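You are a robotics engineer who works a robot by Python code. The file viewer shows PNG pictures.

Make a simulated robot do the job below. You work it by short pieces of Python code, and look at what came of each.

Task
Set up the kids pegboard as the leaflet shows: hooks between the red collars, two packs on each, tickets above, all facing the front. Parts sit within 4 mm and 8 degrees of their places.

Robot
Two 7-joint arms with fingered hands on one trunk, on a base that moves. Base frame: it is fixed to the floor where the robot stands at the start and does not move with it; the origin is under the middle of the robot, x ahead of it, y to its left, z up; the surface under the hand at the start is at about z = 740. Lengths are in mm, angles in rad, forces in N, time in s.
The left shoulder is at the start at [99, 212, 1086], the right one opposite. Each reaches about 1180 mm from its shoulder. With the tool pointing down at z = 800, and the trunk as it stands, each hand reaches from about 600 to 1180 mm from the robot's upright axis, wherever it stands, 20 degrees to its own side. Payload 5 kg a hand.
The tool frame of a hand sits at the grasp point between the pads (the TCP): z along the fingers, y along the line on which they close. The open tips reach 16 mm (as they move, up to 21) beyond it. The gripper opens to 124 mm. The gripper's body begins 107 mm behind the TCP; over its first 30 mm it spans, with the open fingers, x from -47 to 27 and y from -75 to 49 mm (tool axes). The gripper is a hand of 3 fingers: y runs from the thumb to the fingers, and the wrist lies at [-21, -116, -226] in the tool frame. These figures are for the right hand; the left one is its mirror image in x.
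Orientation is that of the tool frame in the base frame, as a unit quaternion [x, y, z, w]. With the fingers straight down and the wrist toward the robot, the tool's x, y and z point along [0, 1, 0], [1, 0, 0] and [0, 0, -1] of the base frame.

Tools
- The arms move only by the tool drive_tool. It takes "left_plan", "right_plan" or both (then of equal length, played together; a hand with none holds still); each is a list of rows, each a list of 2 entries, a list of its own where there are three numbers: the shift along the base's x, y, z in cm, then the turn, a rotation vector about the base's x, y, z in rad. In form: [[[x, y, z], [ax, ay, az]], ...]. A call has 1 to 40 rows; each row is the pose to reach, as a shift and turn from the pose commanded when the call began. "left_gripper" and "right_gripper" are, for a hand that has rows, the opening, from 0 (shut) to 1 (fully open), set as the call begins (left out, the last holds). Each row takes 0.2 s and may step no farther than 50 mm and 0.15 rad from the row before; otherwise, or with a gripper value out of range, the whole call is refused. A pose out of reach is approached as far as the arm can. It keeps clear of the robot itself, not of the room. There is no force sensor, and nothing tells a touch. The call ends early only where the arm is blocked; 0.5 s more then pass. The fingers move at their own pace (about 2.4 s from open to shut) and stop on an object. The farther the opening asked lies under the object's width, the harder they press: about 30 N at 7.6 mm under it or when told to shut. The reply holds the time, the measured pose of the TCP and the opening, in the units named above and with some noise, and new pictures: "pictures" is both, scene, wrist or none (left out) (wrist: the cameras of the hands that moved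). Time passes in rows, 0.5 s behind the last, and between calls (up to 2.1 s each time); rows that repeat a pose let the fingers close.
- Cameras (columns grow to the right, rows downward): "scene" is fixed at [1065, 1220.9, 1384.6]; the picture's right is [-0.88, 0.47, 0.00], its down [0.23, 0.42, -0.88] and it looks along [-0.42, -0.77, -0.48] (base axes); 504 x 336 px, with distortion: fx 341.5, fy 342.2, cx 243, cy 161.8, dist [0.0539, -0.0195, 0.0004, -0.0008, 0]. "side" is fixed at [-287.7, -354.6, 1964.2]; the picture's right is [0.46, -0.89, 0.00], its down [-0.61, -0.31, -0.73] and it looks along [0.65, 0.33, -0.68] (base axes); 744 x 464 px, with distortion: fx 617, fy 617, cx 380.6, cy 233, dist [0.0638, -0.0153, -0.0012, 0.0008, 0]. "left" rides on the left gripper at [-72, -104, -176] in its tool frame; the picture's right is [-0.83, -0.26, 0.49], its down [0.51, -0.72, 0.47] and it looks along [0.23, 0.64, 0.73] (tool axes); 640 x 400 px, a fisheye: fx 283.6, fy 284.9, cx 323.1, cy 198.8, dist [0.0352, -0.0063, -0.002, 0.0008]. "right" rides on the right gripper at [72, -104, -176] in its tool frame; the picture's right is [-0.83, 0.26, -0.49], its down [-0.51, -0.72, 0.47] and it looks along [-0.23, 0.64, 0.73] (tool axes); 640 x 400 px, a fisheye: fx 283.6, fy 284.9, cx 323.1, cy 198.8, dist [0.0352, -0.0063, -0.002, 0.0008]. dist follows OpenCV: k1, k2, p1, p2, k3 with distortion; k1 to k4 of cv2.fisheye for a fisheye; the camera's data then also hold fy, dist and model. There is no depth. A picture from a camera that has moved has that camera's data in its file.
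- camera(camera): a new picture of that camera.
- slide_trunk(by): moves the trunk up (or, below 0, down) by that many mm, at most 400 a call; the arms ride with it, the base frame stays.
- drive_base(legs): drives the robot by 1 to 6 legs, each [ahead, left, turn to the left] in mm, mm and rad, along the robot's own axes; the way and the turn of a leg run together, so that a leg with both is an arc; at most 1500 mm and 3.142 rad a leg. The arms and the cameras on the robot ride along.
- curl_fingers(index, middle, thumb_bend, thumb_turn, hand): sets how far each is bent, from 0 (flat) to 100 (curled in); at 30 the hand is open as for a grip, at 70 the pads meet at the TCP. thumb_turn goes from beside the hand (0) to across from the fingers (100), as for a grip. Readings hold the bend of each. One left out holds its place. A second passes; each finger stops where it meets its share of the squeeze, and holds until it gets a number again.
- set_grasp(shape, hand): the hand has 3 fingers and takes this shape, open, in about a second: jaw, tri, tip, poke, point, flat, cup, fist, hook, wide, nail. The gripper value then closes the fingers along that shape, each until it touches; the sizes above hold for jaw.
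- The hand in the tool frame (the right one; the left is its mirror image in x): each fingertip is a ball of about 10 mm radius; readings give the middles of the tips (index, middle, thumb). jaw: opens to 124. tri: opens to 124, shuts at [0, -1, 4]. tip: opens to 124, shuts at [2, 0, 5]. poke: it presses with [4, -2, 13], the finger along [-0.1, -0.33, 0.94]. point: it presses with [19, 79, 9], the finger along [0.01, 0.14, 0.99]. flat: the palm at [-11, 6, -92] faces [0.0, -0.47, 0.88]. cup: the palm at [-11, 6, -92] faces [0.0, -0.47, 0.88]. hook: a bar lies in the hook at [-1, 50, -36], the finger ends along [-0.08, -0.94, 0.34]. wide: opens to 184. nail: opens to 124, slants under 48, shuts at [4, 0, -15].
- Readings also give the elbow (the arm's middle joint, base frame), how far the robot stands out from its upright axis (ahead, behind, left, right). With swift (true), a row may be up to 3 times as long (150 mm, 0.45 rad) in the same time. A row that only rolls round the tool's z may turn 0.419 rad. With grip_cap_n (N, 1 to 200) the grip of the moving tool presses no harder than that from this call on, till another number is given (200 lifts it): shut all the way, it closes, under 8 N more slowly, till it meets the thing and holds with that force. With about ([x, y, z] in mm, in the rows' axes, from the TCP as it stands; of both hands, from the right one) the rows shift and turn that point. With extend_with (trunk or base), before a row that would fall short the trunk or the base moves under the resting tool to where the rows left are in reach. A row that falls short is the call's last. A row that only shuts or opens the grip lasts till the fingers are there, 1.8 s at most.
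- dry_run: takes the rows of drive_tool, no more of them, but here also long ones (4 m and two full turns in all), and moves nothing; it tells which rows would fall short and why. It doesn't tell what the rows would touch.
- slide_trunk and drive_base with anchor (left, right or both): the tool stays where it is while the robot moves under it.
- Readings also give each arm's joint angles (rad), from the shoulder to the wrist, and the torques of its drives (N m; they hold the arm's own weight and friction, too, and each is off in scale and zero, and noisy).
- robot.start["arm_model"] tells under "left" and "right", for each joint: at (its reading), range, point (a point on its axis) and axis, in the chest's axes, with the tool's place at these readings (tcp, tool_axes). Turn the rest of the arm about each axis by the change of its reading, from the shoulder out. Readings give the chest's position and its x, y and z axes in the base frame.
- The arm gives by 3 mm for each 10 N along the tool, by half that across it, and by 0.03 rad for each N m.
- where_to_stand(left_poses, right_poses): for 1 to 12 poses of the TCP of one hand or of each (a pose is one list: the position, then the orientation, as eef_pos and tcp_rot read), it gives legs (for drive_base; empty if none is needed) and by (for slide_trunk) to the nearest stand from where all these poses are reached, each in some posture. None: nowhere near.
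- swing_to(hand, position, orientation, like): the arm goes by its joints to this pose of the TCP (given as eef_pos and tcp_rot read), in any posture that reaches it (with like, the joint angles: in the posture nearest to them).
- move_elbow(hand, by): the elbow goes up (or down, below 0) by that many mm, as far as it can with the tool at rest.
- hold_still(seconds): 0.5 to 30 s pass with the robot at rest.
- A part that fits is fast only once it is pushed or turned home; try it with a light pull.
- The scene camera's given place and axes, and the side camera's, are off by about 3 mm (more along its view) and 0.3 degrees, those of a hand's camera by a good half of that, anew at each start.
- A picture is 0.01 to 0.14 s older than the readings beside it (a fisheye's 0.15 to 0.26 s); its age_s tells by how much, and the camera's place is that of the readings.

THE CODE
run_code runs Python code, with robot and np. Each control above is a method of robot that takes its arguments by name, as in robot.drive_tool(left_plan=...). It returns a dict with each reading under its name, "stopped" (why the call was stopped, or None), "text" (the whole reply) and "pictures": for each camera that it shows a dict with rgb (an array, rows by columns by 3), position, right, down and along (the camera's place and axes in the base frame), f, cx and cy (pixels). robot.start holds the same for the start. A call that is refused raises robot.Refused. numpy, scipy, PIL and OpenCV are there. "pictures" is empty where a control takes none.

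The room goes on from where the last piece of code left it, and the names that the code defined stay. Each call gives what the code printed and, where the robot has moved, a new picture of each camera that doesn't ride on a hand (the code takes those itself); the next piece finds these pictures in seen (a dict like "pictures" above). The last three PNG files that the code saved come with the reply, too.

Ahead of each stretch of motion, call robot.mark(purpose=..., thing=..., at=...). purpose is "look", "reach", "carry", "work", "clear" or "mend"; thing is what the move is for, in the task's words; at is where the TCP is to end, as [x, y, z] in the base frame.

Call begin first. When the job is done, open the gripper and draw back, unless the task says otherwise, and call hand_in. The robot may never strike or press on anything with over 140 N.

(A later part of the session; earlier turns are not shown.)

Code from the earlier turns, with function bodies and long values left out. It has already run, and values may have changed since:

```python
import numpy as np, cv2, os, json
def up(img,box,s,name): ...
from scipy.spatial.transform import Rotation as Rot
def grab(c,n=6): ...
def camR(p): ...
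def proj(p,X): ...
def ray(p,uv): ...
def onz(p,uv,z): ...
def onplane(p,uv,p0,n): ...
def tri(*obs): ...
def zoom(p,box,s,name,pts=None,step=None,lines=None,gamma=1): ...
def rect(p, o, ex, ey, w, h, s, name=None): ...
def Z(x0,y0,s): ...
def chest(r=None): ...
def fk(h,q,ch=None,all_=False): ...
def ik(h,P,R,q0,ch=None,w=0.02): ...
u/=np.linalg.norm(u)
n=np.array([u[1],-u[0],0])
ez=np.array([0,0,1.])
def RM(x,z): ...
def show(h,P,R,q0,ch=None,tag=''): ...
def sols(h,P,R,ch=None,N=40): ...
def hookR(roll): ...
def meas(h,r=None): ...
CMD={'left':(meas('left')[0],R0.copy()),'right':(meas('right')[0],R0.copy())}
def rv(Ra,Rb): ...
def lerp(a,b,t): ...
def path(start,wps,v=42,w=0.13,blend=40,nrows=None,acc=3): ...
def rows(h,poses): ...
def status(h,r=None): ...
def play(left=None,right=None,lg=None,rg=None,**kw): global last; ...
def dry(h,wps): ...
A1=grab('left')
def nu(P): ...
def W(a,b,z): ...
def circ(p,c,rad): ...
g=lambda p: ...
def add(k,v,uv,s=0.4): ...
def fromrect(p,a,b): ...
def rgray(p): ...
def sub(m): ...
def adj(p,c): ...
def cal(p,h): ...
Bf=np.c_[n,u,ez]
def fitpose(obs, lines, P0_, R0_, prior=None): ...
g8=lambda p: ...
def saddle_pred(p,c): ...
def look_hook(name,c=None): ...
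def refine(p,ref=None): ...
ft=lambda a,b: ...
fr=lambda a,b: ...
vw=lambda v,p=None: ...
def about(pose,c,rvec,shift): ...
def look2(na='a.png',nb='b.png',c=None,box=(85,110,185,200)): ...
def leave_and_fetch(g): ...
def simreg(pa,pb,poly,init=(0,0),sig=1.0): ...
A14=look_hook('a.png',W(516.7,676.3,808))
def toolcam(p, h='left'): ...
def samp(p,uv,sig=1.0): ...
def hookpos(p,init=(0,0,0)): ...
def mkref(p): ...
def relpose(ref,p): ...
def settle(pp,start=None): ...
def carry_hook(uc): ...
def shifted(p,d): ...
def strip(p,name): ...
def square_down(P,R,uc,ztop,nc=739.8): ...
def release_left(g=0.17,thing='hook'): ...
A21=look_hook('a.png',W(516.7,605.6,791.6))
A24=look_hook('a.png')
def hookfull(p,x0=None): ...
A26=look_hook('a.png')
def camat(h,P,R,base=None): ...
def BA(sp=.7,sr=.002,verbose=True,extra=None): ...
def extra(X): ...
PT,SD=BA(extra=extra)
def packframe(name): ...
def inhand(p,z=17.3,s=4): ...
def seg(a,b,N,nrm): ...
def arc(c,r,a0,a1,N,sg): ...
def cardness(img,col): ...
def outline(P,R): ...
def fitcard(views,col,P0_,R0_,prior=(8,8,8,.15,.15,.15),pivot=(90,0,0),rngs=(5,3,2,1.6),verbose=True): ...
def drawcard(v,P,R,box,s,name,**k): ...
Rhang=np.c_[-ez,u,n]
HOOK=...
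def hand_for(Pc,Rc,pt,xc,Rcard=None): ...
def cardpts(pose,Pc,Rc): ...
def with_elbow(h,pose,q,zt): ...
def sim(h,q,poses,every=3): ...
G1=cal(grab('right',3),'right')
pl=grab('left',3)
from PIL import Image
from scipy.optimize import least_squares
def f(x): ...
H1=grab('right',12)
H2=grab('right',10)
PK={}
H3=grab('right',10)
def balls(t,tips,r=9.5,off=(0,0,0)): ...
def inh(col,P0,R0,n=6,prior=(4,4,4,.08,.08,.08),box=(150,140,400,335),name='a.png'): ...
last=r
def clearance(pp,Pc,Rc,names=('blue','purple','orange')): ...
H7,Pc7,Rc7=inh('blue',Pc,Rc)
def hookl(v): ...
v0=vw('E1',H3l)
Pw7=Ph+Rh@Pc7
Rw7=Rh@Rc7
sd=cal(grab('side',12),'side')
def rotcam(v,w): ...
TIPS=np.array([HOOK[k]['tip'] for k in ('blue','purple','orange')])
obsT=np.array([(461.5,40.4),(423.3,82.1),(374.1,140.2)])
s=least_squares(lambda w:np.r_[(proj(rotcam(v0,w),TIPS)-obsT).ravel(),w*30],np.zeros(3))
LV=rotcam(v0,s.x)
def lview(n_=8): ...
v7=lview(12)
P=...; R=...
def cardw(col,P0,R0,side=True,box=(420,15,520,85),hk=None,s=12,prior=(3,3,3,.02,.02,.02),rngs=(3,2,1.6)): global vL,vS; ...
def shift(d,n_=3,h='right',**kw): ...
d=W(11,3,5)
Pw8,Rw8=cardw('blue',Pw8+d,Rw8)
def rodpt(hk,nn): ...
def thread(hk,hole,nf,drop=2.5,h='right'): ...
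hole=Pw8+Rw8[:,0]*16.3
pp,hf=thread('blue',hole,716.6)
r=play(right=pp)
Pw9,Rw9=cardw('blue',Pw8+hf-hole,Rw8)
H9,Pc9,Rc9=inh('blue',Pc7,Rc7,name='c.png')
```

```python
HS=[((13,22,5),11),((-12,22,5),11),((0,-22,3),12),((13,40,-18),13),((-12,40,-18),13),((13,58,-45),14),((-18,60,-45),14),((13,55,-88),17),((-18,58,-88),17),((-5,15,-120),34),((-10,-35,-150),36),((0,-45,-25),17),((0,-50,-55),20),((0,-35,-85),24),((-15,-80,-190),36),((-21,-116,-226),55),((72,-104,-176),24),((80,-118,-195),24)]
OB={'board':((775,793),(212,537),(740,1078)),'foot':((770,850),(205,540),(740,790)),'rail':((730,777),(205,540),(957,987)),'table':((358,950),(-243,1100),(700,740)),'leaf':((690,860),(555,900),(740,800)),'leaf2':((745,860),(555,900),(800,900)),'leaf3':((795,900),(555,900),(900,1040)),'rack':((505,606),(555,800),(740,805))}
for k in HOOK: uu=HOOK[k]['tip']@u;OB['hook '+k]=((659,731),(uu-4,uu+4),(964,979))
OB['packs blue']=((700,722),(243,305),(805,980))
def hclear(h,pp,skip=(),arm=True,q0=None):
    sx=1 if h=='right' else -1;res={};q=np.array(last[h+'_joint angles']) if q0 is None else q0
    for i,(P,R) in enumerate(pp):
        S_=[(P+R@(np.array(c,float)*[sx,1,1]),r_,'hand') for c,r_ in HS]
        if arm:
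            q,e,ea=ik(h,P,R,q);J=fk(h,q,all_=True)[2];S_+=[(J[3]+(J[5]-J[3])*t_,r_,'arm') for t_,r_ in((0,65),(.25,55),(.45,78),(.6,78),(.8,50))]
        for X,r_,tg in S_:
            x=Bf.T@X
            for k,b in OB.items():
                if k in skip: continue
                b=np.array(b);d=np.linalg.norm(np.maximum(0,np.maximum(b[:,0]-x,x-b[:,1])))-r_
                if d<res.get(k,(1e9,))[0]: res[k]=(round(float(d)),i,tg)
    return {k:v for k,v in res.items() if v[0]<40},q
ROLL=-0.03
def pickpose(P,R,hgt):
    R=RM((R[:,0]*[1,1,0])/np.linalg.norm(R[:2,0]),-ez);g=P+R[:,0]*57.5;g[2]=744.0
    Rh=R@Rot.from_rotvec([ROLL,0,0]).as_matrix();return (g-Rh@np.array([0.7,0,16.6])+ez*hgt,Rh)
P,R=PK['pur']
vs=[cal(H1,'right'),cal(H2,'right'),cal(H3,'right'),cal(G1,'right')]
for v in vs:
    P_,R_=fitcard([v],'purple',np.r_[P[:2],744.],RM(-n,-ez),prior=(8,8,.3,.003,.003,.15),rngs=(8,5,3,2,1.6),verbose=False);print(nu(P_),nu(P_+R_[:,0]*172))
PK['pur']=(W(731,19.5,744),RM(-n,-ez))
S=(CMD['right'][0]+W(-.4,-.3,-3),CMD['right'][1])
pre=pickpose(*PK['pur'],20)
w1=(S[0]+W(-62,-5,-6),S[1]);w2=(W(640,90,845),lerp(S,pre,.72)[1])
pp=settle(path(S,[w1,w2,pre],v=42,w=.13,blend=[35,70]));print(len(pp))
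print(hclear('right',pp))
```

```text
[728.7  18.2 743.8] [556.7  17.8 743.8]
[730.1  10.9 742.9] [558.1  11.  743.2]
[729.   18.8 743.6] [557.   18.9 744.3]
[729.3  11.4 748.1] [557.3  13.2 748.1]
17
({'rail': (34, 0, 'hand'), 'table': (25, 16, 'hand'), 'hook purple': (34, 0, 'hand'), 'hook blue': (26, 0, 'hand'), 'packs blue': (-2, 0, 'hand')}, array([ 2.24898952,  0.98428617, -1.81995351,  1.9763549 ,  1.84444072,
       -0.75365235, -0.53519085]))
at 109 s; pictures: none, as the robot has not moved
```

```python
for v in vs:
    P_,R_=fitcard([v],'purple',W(730,10,744),RM(-n,-ez),prior=(8,8,.3,.003,.003,.15),rngs=(5,3,2,1.6),verbose=False);print(nu(P_),nu(P_+R_[:,0]*172))
PK['pur']=(W(730,10.5,744),RM(-n,-ez))
pre=pickpose(*PK['pur'],20)
r=play(right=[lerp(CMD['right'],S,.7),S])
robot.mark(purpose='clear',thing='blue pack',at=[float(v) for v in w1[0].round()])
r=play(right=[S,S],rg=0.27,grip_cap_n=8);print(r['right_fingertips'])
```

```text
[728.8   8.6 743.2] [556.8   8.5 743.7]
[730.1  10.9 742.9] [558.1  11.  743.2]
[729.    9.8 743.2] [557.    9.7 744.4]
[729.6   7.1 747.9] [557.7   6.5 747.5]
right t 109.4 pos [740.2 123.5 922.8] d [-1.2 -0.6 -0. ] drot [ 0.004  0.002 -0.   ] open 14.3 q [ 2.26  0.36 -1.95  2.15 -0.2  -1.39  0.35] elbow [ 560. -351. 1100.] stopped None
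right t 111.0 pos [740.2 123.5 923.1] d [-1.2 -0.6  0.3] drot [ 0.004  0.002 -0.   ] open 31.1 q [ 2.26  0.36 -1.95  2.15 -0.2  -1.39  0.35] elbow [ 560. -351. 1100.] stopped None
[[12.4, 26.8, 5.0], [-11.8, 26.8, 4.4], [-0.2, -27.1, 4.4]]
at 111 s; pictures: scene, side
```

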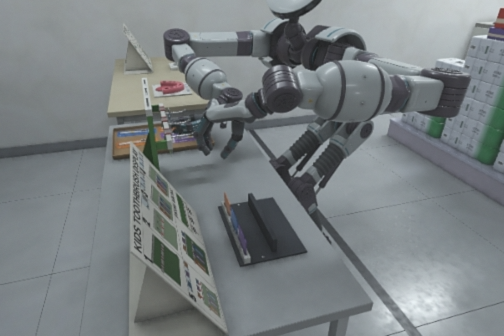

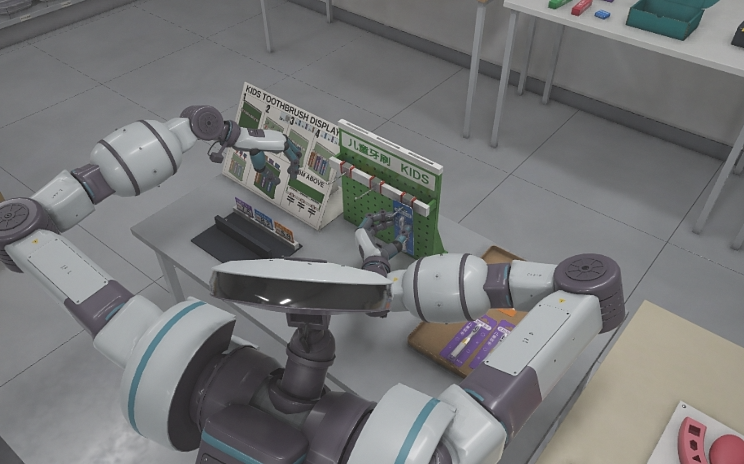

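```python
Pb1,Rb1=cardw('blue',Pw9+W(-.4,0,-3),Rw9,prior=(3,3,3,.08,.08,.08),rngs=(5,3,2,1.6))
H10,Pc_,Rc_=inh('blue',Pc9,Rc9,name='c.png')
```

```text
edges [(66, 11), (79, 18)] res px 0.11 x [ 1.5 -0.4  3.5] [-2.6 -1.8 -2. ]
hole [718.  275.5 961.4] bottom [724.1 272.5 805.8] rot [-2.  -2.2 -1.2]
edges [(62, 0)] res px 0.09 x [ 0.7 -0.1  1.2] [-1.5 -0.9 -1.3]
grip pt [-3.2 -0.7 18.8] rot [-1.8 -2.9 -0.7]
at 112 s; pictures: a.png, b.png, c.png
```

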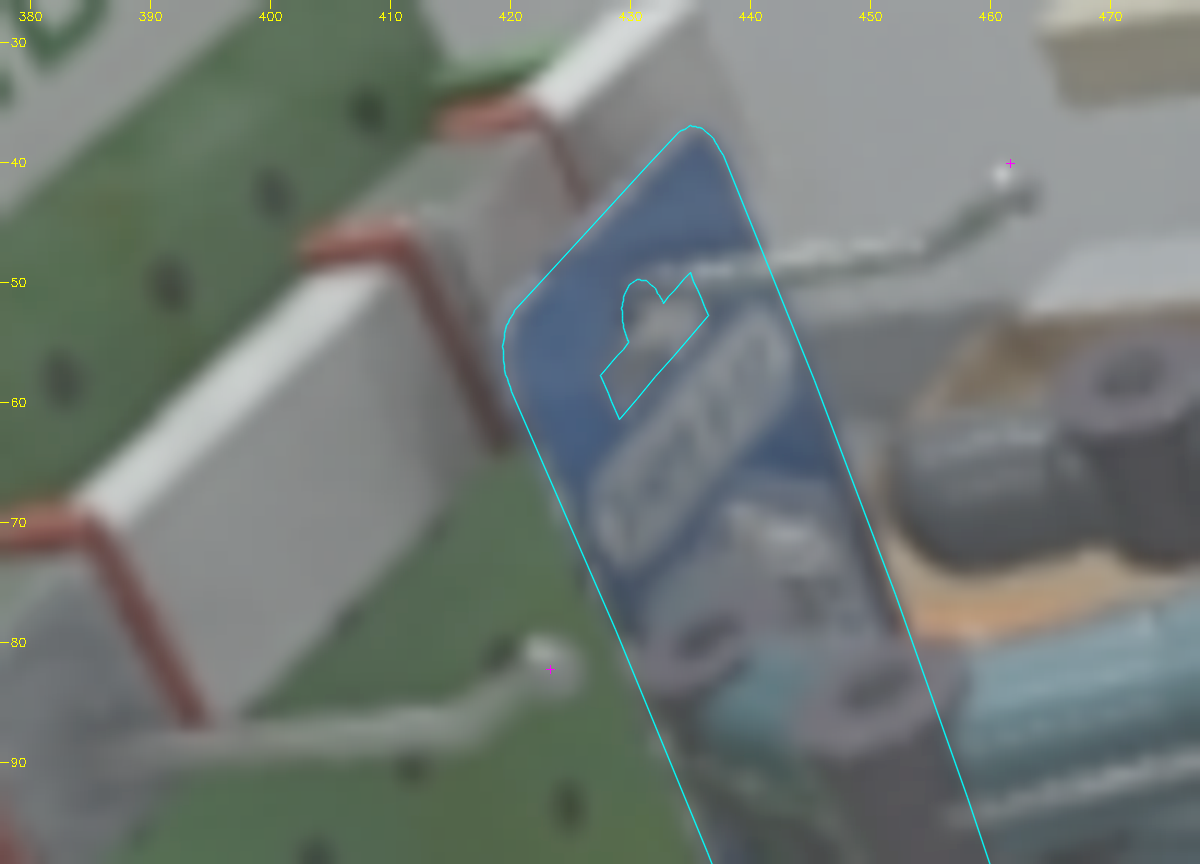

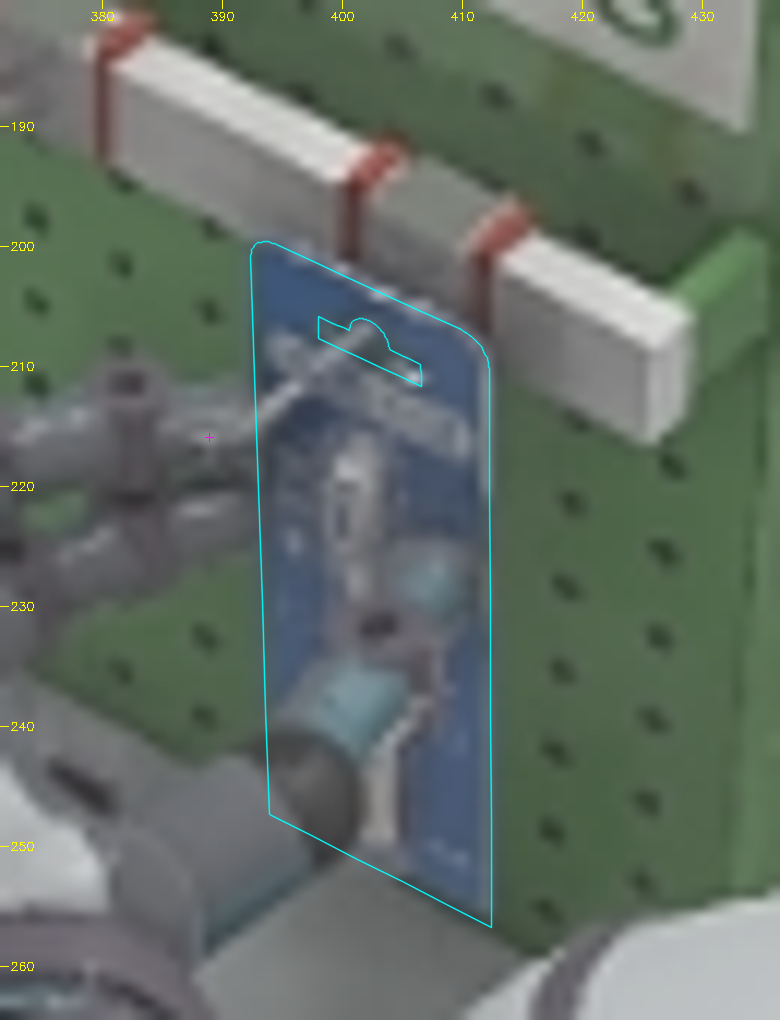

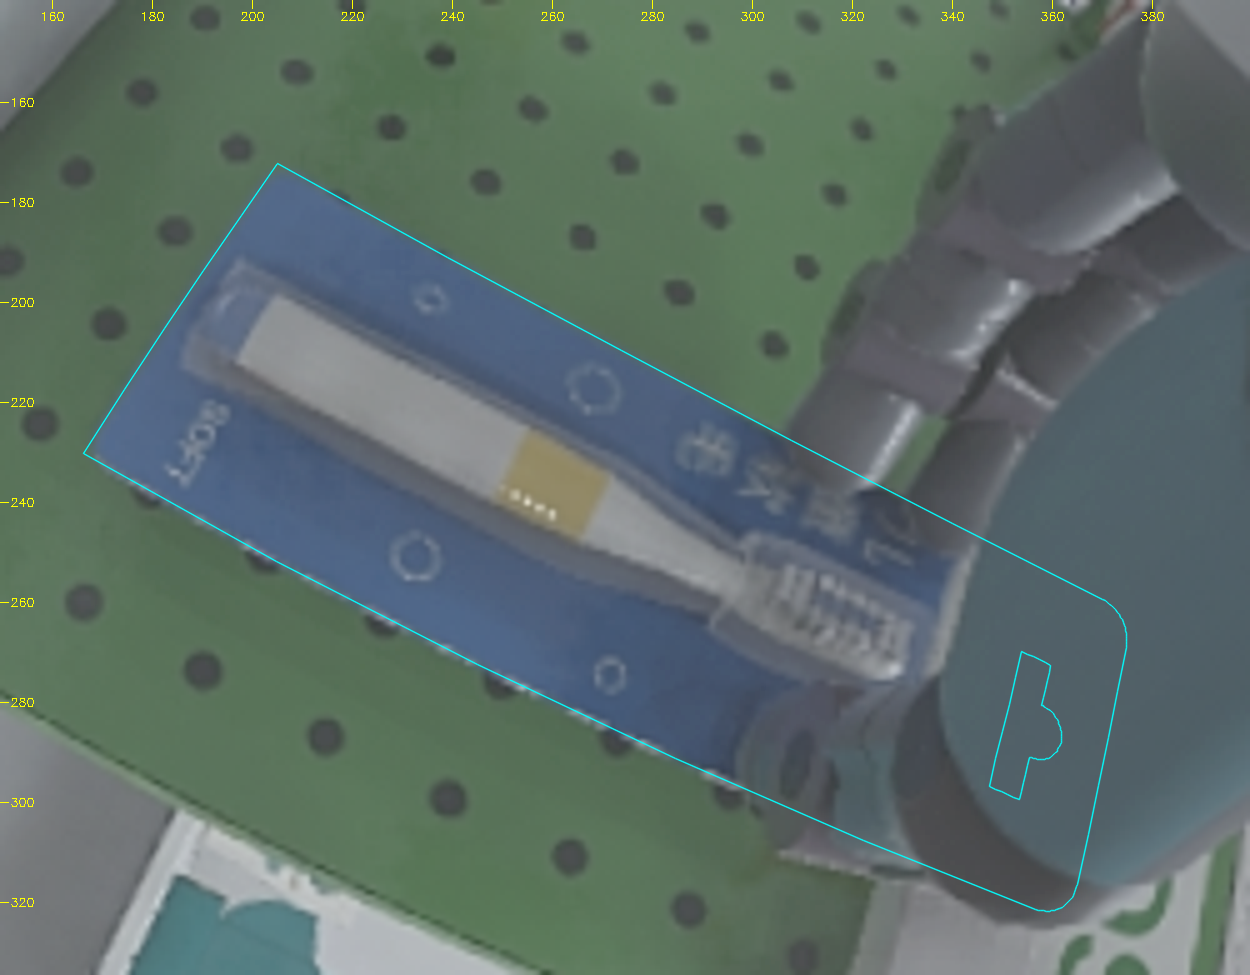

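```python
print([k for k in PT.keys()])
pl2=lview(16)
Image.fromarray(A1['rgb']).resize((1280,800),Image.BICUBIC).save('a.png')
zoom(pl2,(290,240,400,370),9,'b.png')
```

```text
['top FR', 'top BR', 'rail top FL', 'rail top BL', 'rail top FR', 'rail top BR', 'base FR', 'base FL', 'c1', 'c2', 'c3', 'c4', 'c5', 'c6', 's1l', 's1r', 's2l', 's2r', 's3l', 's3r', 'h1top', 'h2top', 'h3top', 'h1tip', 'h2tip', 'h3tip', 'plate FL', 'plate BR', 'plate FR', 'blue hole', 'or hole', 'pur hole', 'pur2 hole', 'blue yel', 'or yel', 'pur yel', 'pur2 yel', 'screwL', 'plate BL', 'tpTL', 'tbTR', 'lf0', 'lf1', 'lf2', 'lf3', 'lf4', 'lf5', 'lf7', 'tip1', 'tip2', 'tip3', 'root1', 'root2', 'root3', 'bend2', 'bend3', 'blue2 yel', 'or2 yel', 'blue2 hole', 'or2 hole']
at 112 s; pictures: a.png, b.png
```

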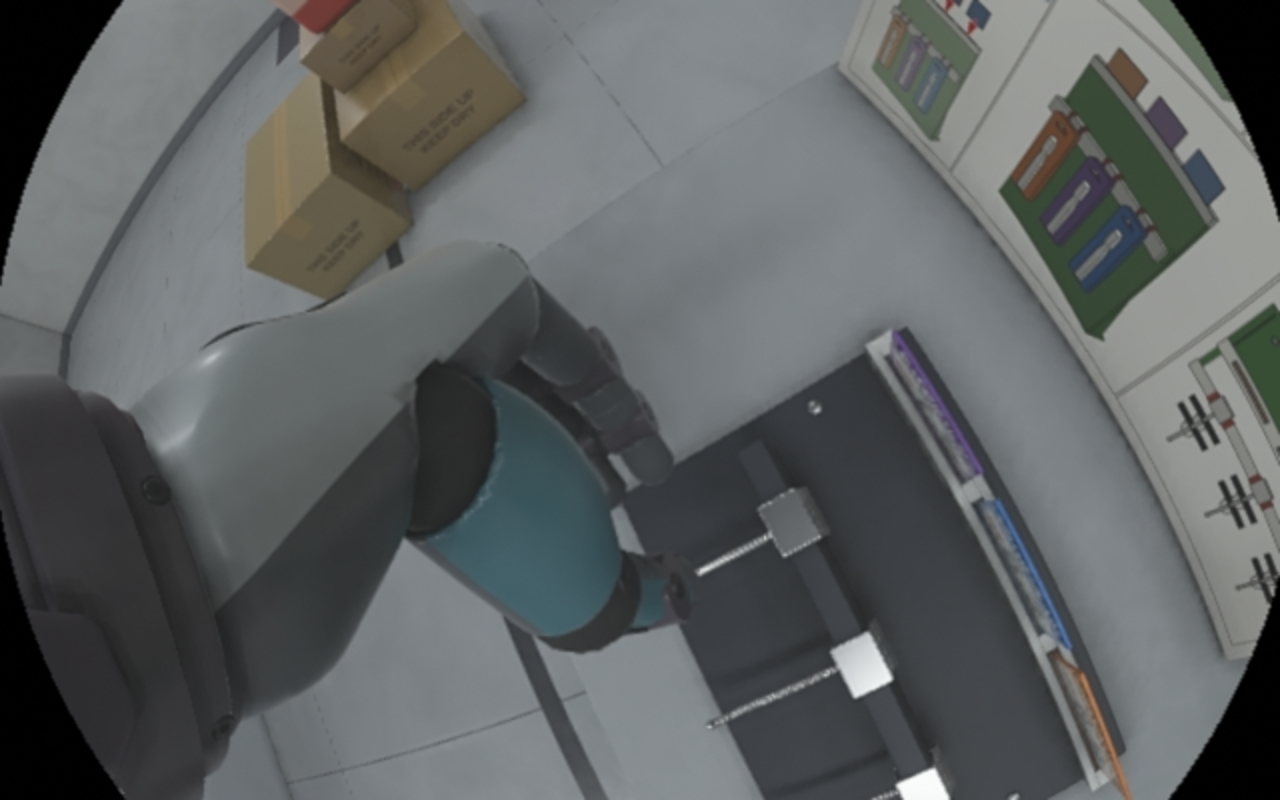

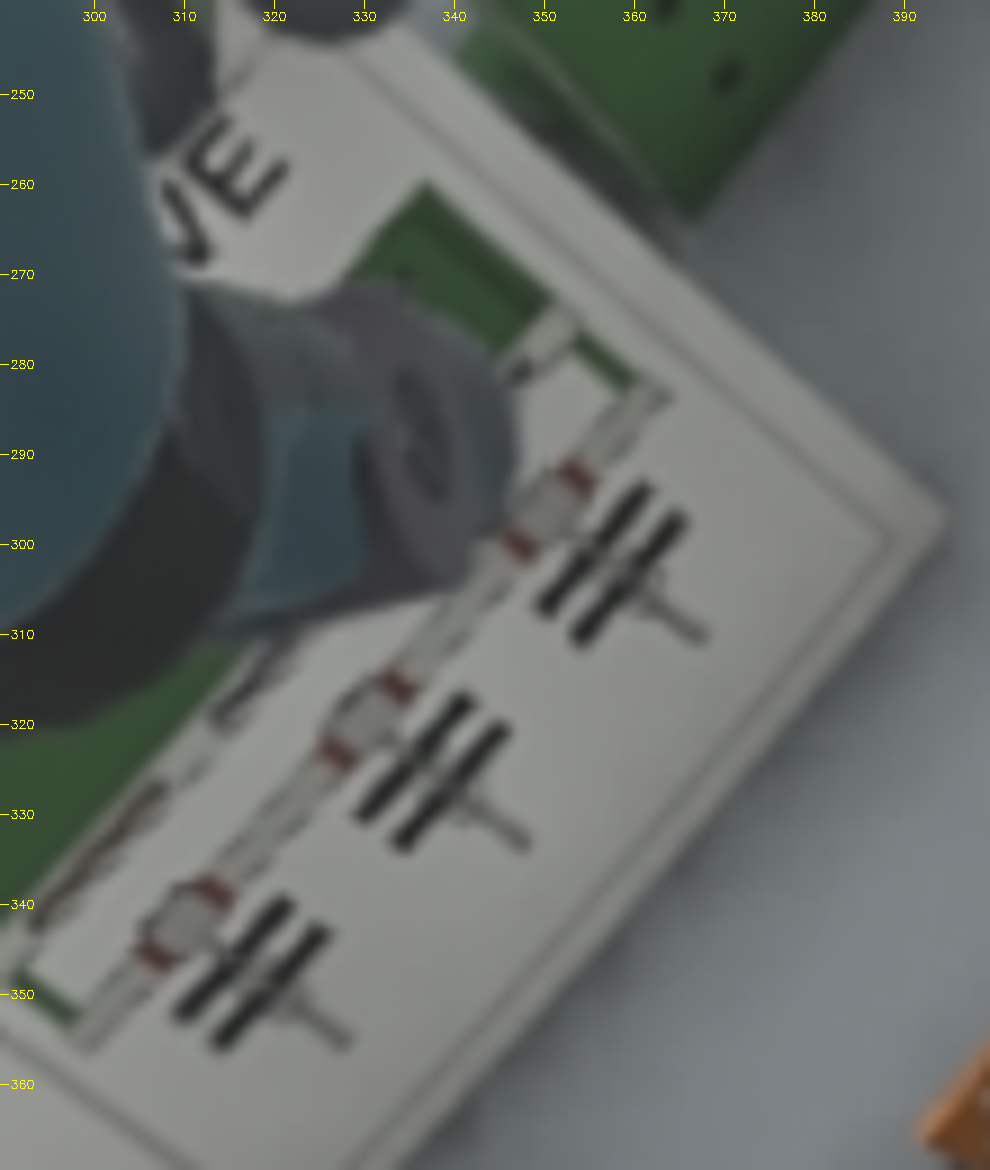

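```python
LF=np.array([PT[k] for k in PT if k.startswith('lf')]);print(np.array([nu(p) for p in LF]))
c0=LF.mean(0);U_,S_,Vt=np.linalg.svd(LF-c0);nl=Vt[2];print(S_,Bf.T@nl)
exl=-(u-nl*(u@nl));exl/=np.linalg.norm(exl);eyl=np.cross(nl,exl);eyl*=-np.sign(eyl[2])
ims=[]
cands=[('now',pl2),('E1',vw('E1')),('A21',cal(A21,'left')),('A24',cal(A24,'left')),('A26',cal(A26,'left')),('A14',cal(A14,'left'))]
o=onplane(pl2,np.array([332,319.5]),c0,nl)
for nm,v in cands:
    ims.append(rect(v,o-exl*65-eyl*25,exl,eyl,130,65,5))
Image.fromarray(np.vstack([np.hstack(ims[i:i+2]) for i in (0,2,4)])).save('a.png')
```

```text
[[720.5 822.5 799.8]
 [718.4 800.1 795.9]
 [714.8 766.9 791.9]
 [702.4 757.8 767.7]
 [706.3 828.3 773.2]
 [710.6 682.5 782.9]
 [710.4 639.8 783.2]]
[175.1676584   32.05875053   0.95792031] [ 0.88029232 -0.00551757 -0.47439961]
at 112 s; pictures: a.png
```

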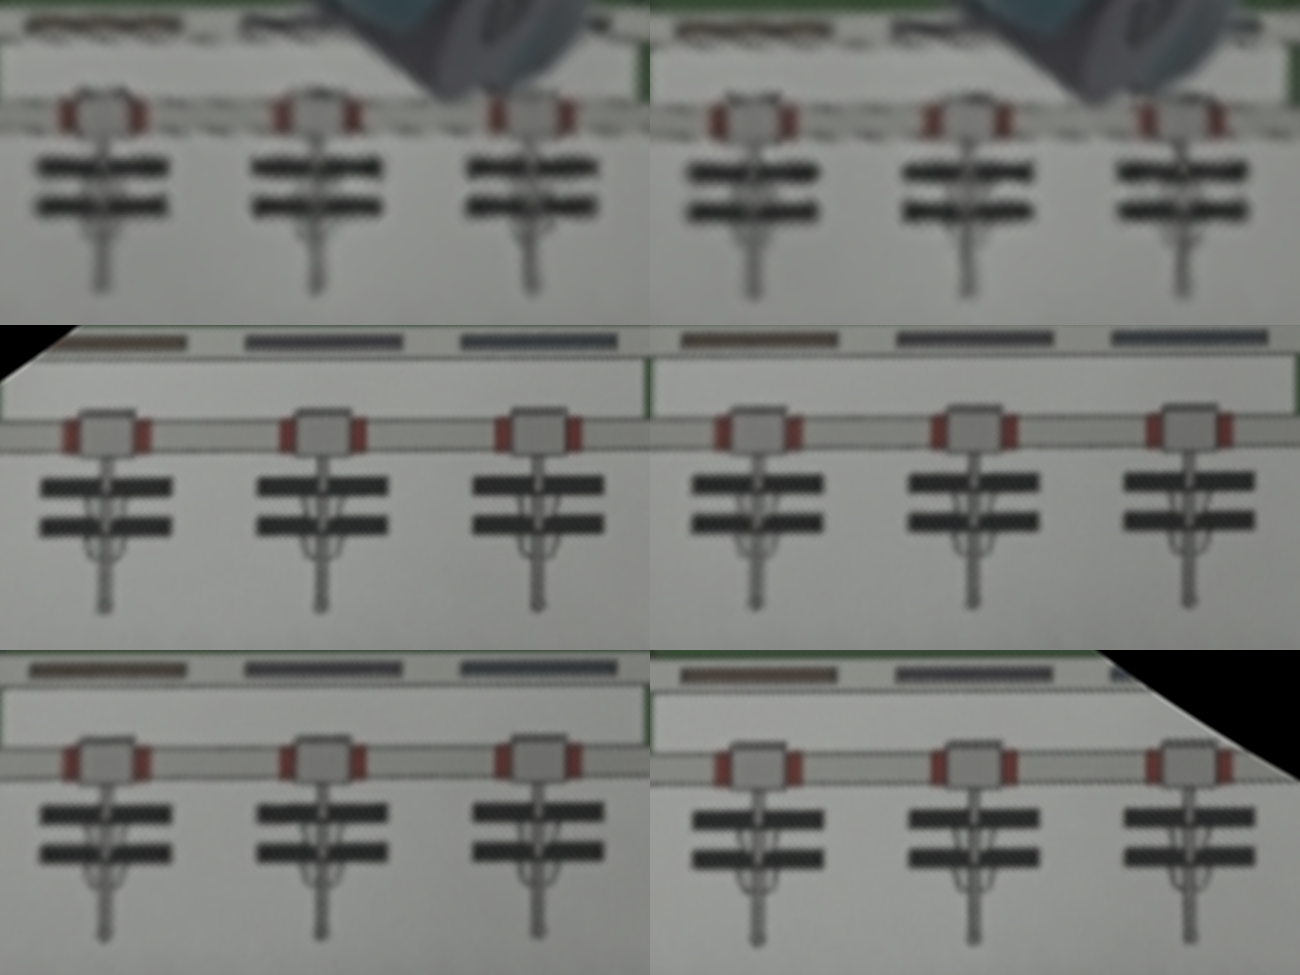

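```python
out=[]
for nm,v in cands[2:]:
    im=rect(v,o-exl*65-eyl*25,exl,eyl,130,65,20).astype(float).mean(2)
    # locate hooks
    col=im[1000:1100].mean(0);xs=[np.argmin(col[a:a+300])+a for a in(280,1140,2000)]
    sc_=(xs[2]-xs[0])/200.
    for x0 in xs[1:]:
        pr_=np.r_[im[:,x0-230:x0-130].T,im[:,x0+130:x0+230].T].mean(0)
        pr2=im[:,x0-460:x0-380].mean(1)
        from scipy.signal import find_peaks
        pk=find_peaks(-pr2,prominence=8)[0];pk=pk[(pk>300)&(pk<600)]
        rc=pk[:2].mean()
        lo=pr_[560:900].min();hi=np.median(pr_[1000:1100]);m=pr_<(lo+hi)/2;e_=np.where(np.diff(m[550:950].astype(int)))[0]+550.5
        ce=im[:,x0-10:x0+10].mean(1);tp=np.where(ce[1000:1290]<(ce[1050:1100].mean()+hi)/2)[0].max()+1000
        print(nm,round(sc_,2),'rail',((pk-rc)/sc_).round(1),'bars',((e_-rc)/sc_).round(1),'tip end',round((tp-rc)/sc_,1))
im=rect(cands[3][1],o-exl*22-eyl*12,exl,eyl,44,50,22);Image.fromarray(np.clip(im*1.5,0,255).astype(np.uint8)).save('a.png')
```

```text
A21 8.65 rail [-6.4  6.4] bars [18.8 27.6 36.9 45.8] tip end 81.7
A21 8.65 rail [-6.5  6.5] bars [18.9 27.7 36.9 45.8] tip end 82.0
A24 8.64 rail [-6.4  6.4] bars [18.9 27.7 37.1 45.9] tip end 81.8
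A24 8.64 rail [-6.4  6.4] bars [18.9 27.7 36.9 45.7] tip end 81.9
A26 8.65 rail [-6.4  6.4] bars [18.9 27.7 37.  45.8] tip end 82.2
A26 8.65 rail [-6.5  6.5] bars [19.  27.7 37.  45.8] tip end 81.8
A14 8.62 rail [-6.6  6.6] bars [18.9 27.8 37.1 45.9] tip end 82.2
A14 8.62 rail [-6.5  6.5] bars [19.  27.8 36.9 46. ] tip end 82.0
at 112 s; pictures: a.png
```

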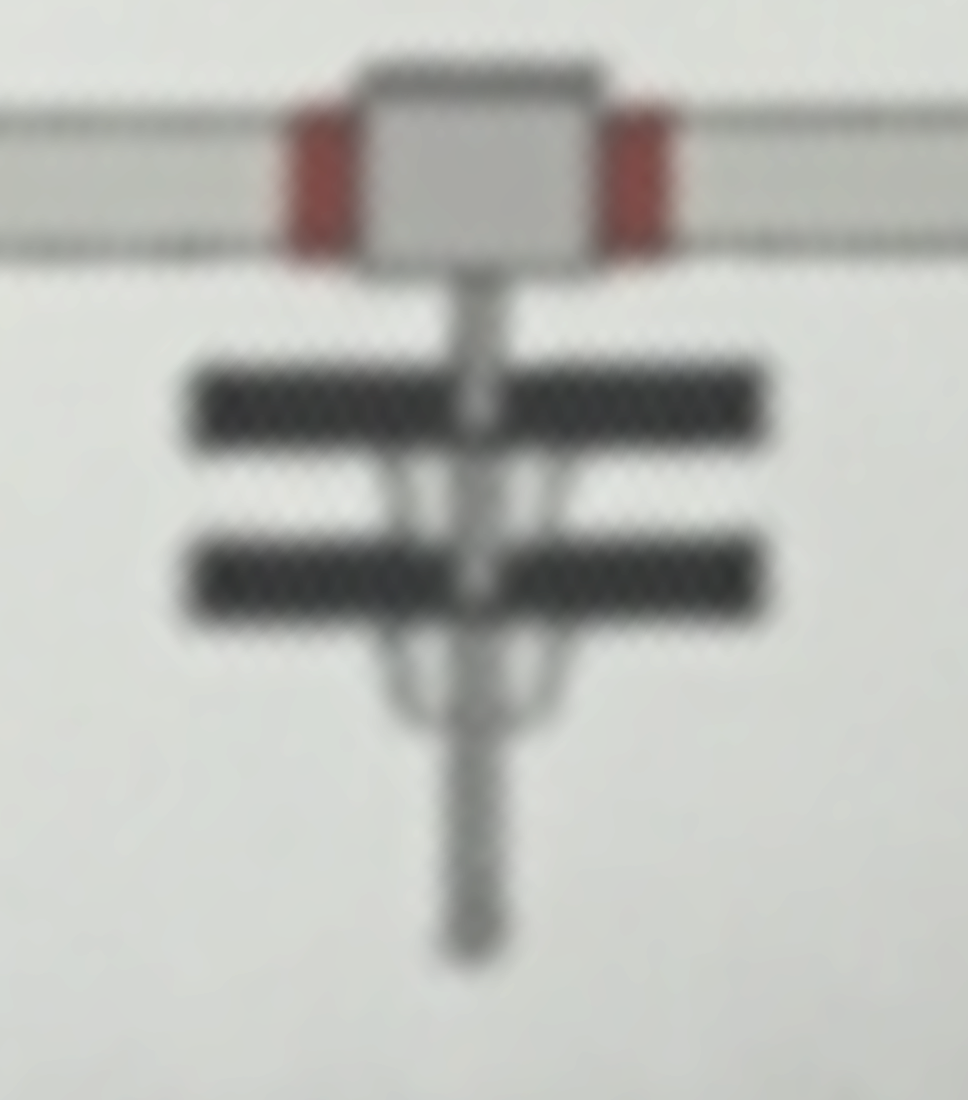

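```python
NF1,NF2=713.6,695.5
P0,R0=CMD['right']
robot.mark(purpose='carry',thing='blue pack',at=[float(v) for v in (P0-n*3).round()])
r=play(right=[(P0+W(1.5,0,-.5),R0)]*4,rg=0.0,grip_cap_n=8);print(r['right_fingertips'])
H10,Pc_,Rc_=inh('blue',Pc9,Rc9,name='c.png')
Pb1,Rb1=cardw('blue',Pb1,Rb1,prior=(3,3,3,.04,.04,.04),rngs=(4,3,2,1.6))
```

```text
right t 113.1 pos [741.5 123.4 922. ] d [-1.4 -0.4 -0.3] drot [ 0.004  0.002 -0.   ] open 8.4 q [ 2.25  0.36 -1.95  2.15 -0.2  -1.39  0.35] elbow [ 560. -351. 1096.] stopped None
[[12.2, 11.5, 4.4], [-11.2, 13.7, 4.4], [0.5, -14.4, 4.0]]
edges [(81, 0)] res px 0.1 x [ 0.  -1.4  6.4] [-21.9  -3.8  -3.2]
grip pt [-4.  -1.9 24. ] rot [-22.1  -5.9  -3. ]
edges [(8, 0), (93, 20)] res px 0.12 x [-0.7 -1.1  3.6] [-20.2  -1.8  -0.9]
hole [720.2 274.9 962.2] bottom [731.6 270.5 806.9] rot [-22.2  -3.8  -2.4]
at 113 s; pictures: scene, side, c.png, a.png, b.png
```

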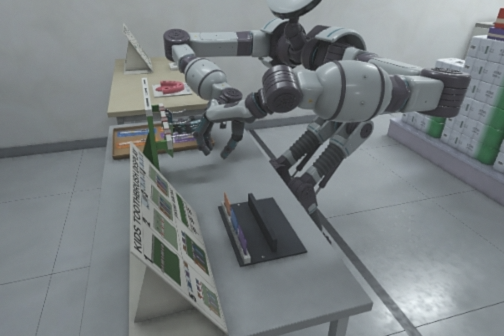

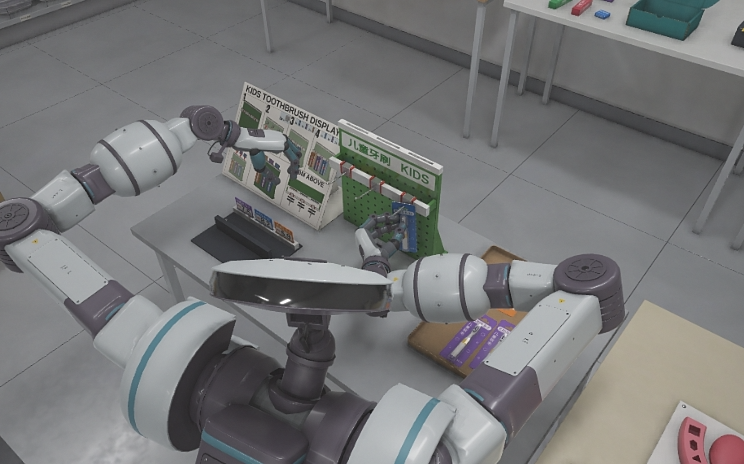

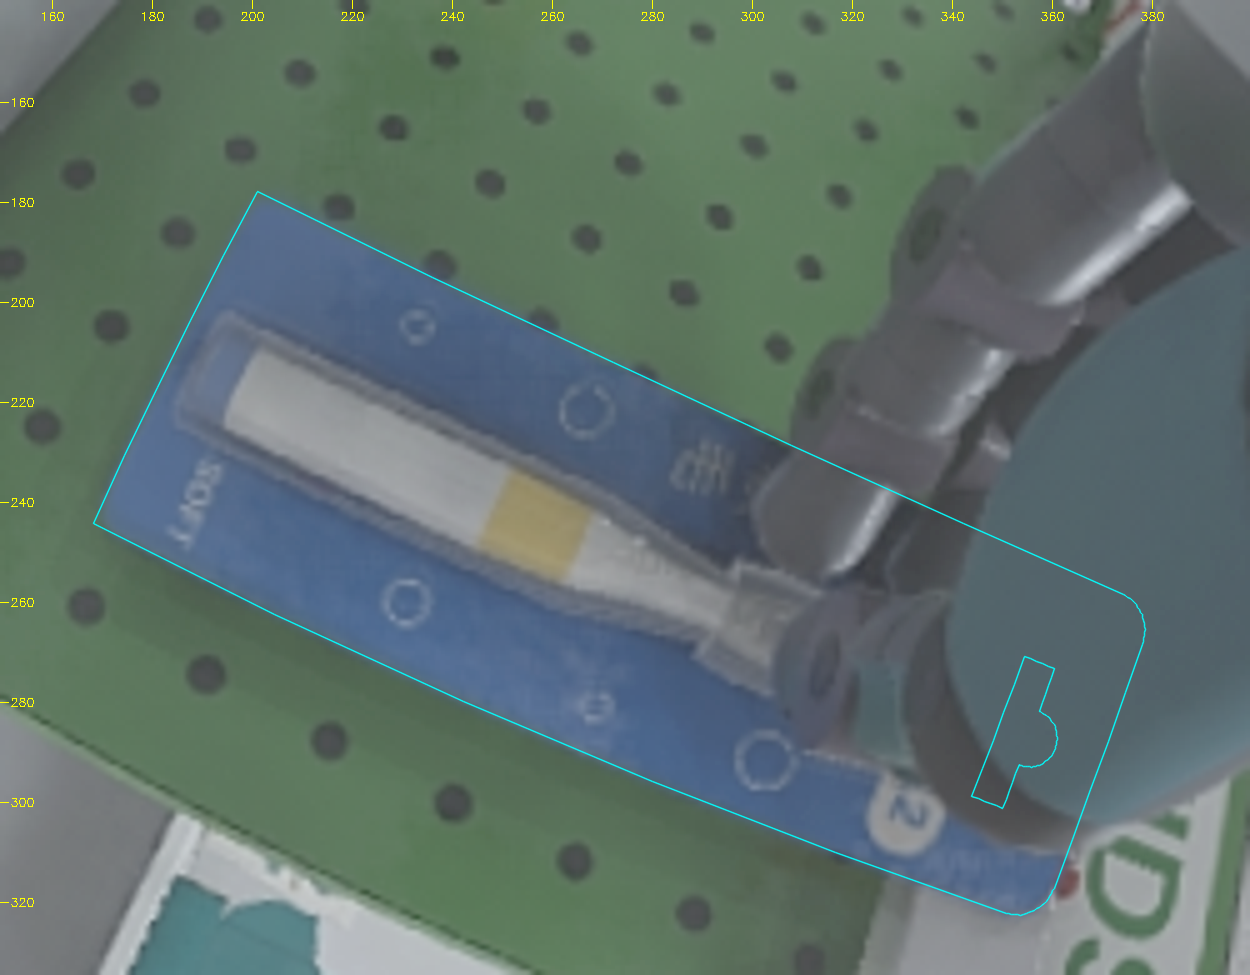

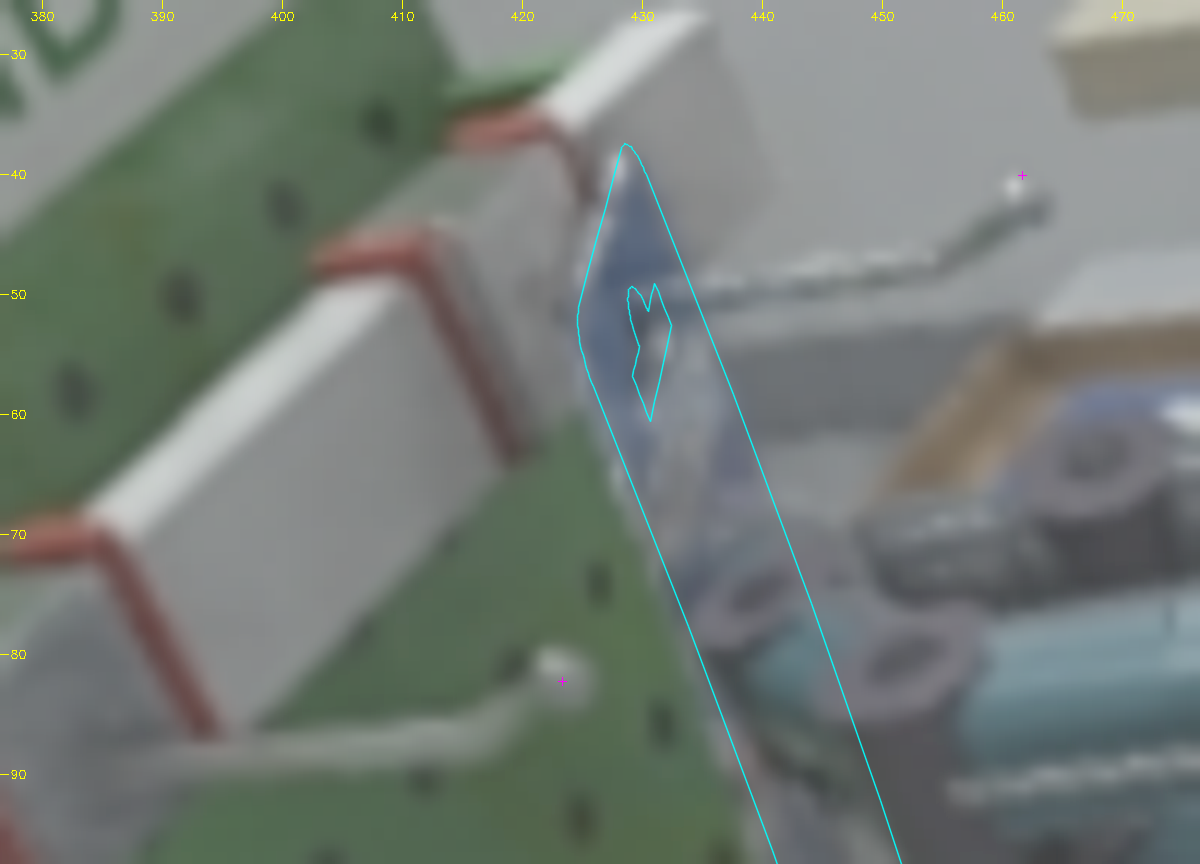

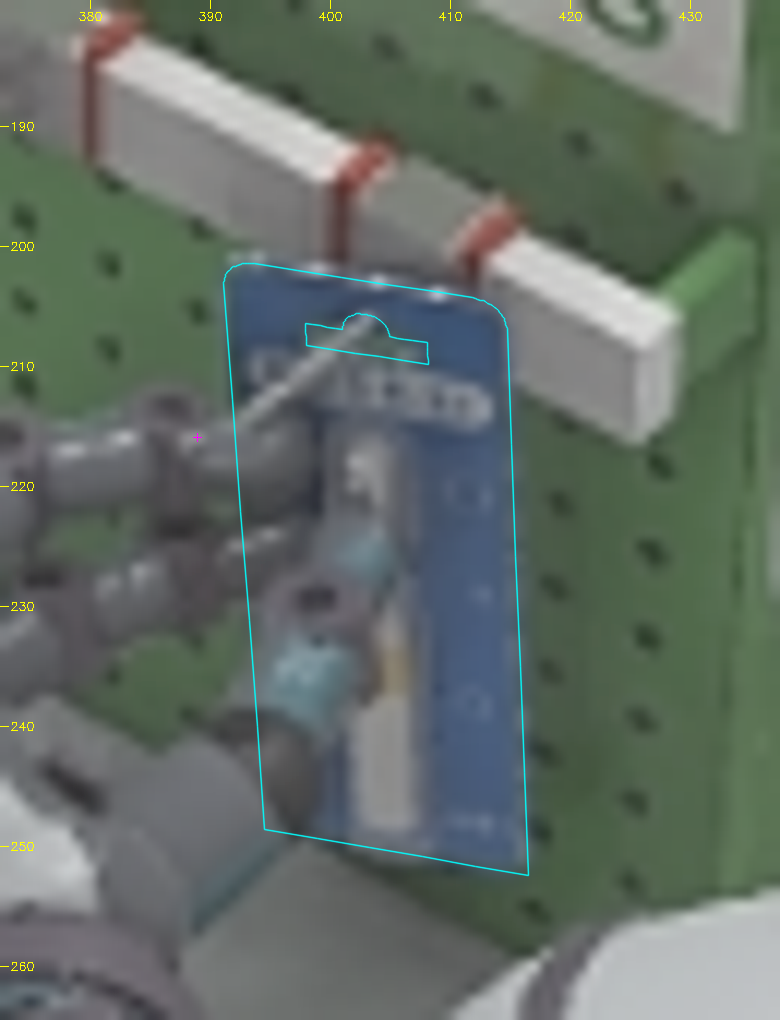

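```python
r=robot.camera(camera='right');print(r['time'],r.get('right_opening'),r.get('right_fingertips'))
H10,Pc_,Rc_=inh('blue',Pc_,Rc_,name='c.png')
Pb1,Rb1=cardw('blue',Pb1,Rb1,prior=(3,3,3,.04,.04,.04),rngs=(4,3,2,1.6))
```

```text
Traceback (most recent call last):
  File "code114", line 1, in <module>
    r=robot.camera(camera='right');print(r['time'],r.get('right_opening'),r.get('right_fingertips'))
                                         ~^^^^^^^^
KeyError: 'time'
at 113 s; pictures: none, as the robot has not moved
```

```python
H10,Pc_,Rc_=inh('blue',Pc_,Rc_,name='c.png')
Pb1,Rb1=cardw('blue',Pb1,Rb1,prior=(3,3,3,.04,.04,.04),rngs=(4,3,2,1.6))
```

```text
edges [(83, 0)] res px 0.09 x [ 0.1 -0.1 -0.1] [ 0.1 -0.2  0. ]
grip pt [-3.9 -2.1 23.9] rot [-22.   -6.   -2.9]
edges [(8, 0), (92, 20)] res px 0.1 x [-0.1  0.  -0.1] [-0.2  0.   0. ]
hole [720.1 274.9 962.3] bottom [731.5 270.5 807. ] rot [-22.4  -3.8  -2.4]
at 113 s; pictures: c.png, a.png, b.png
```

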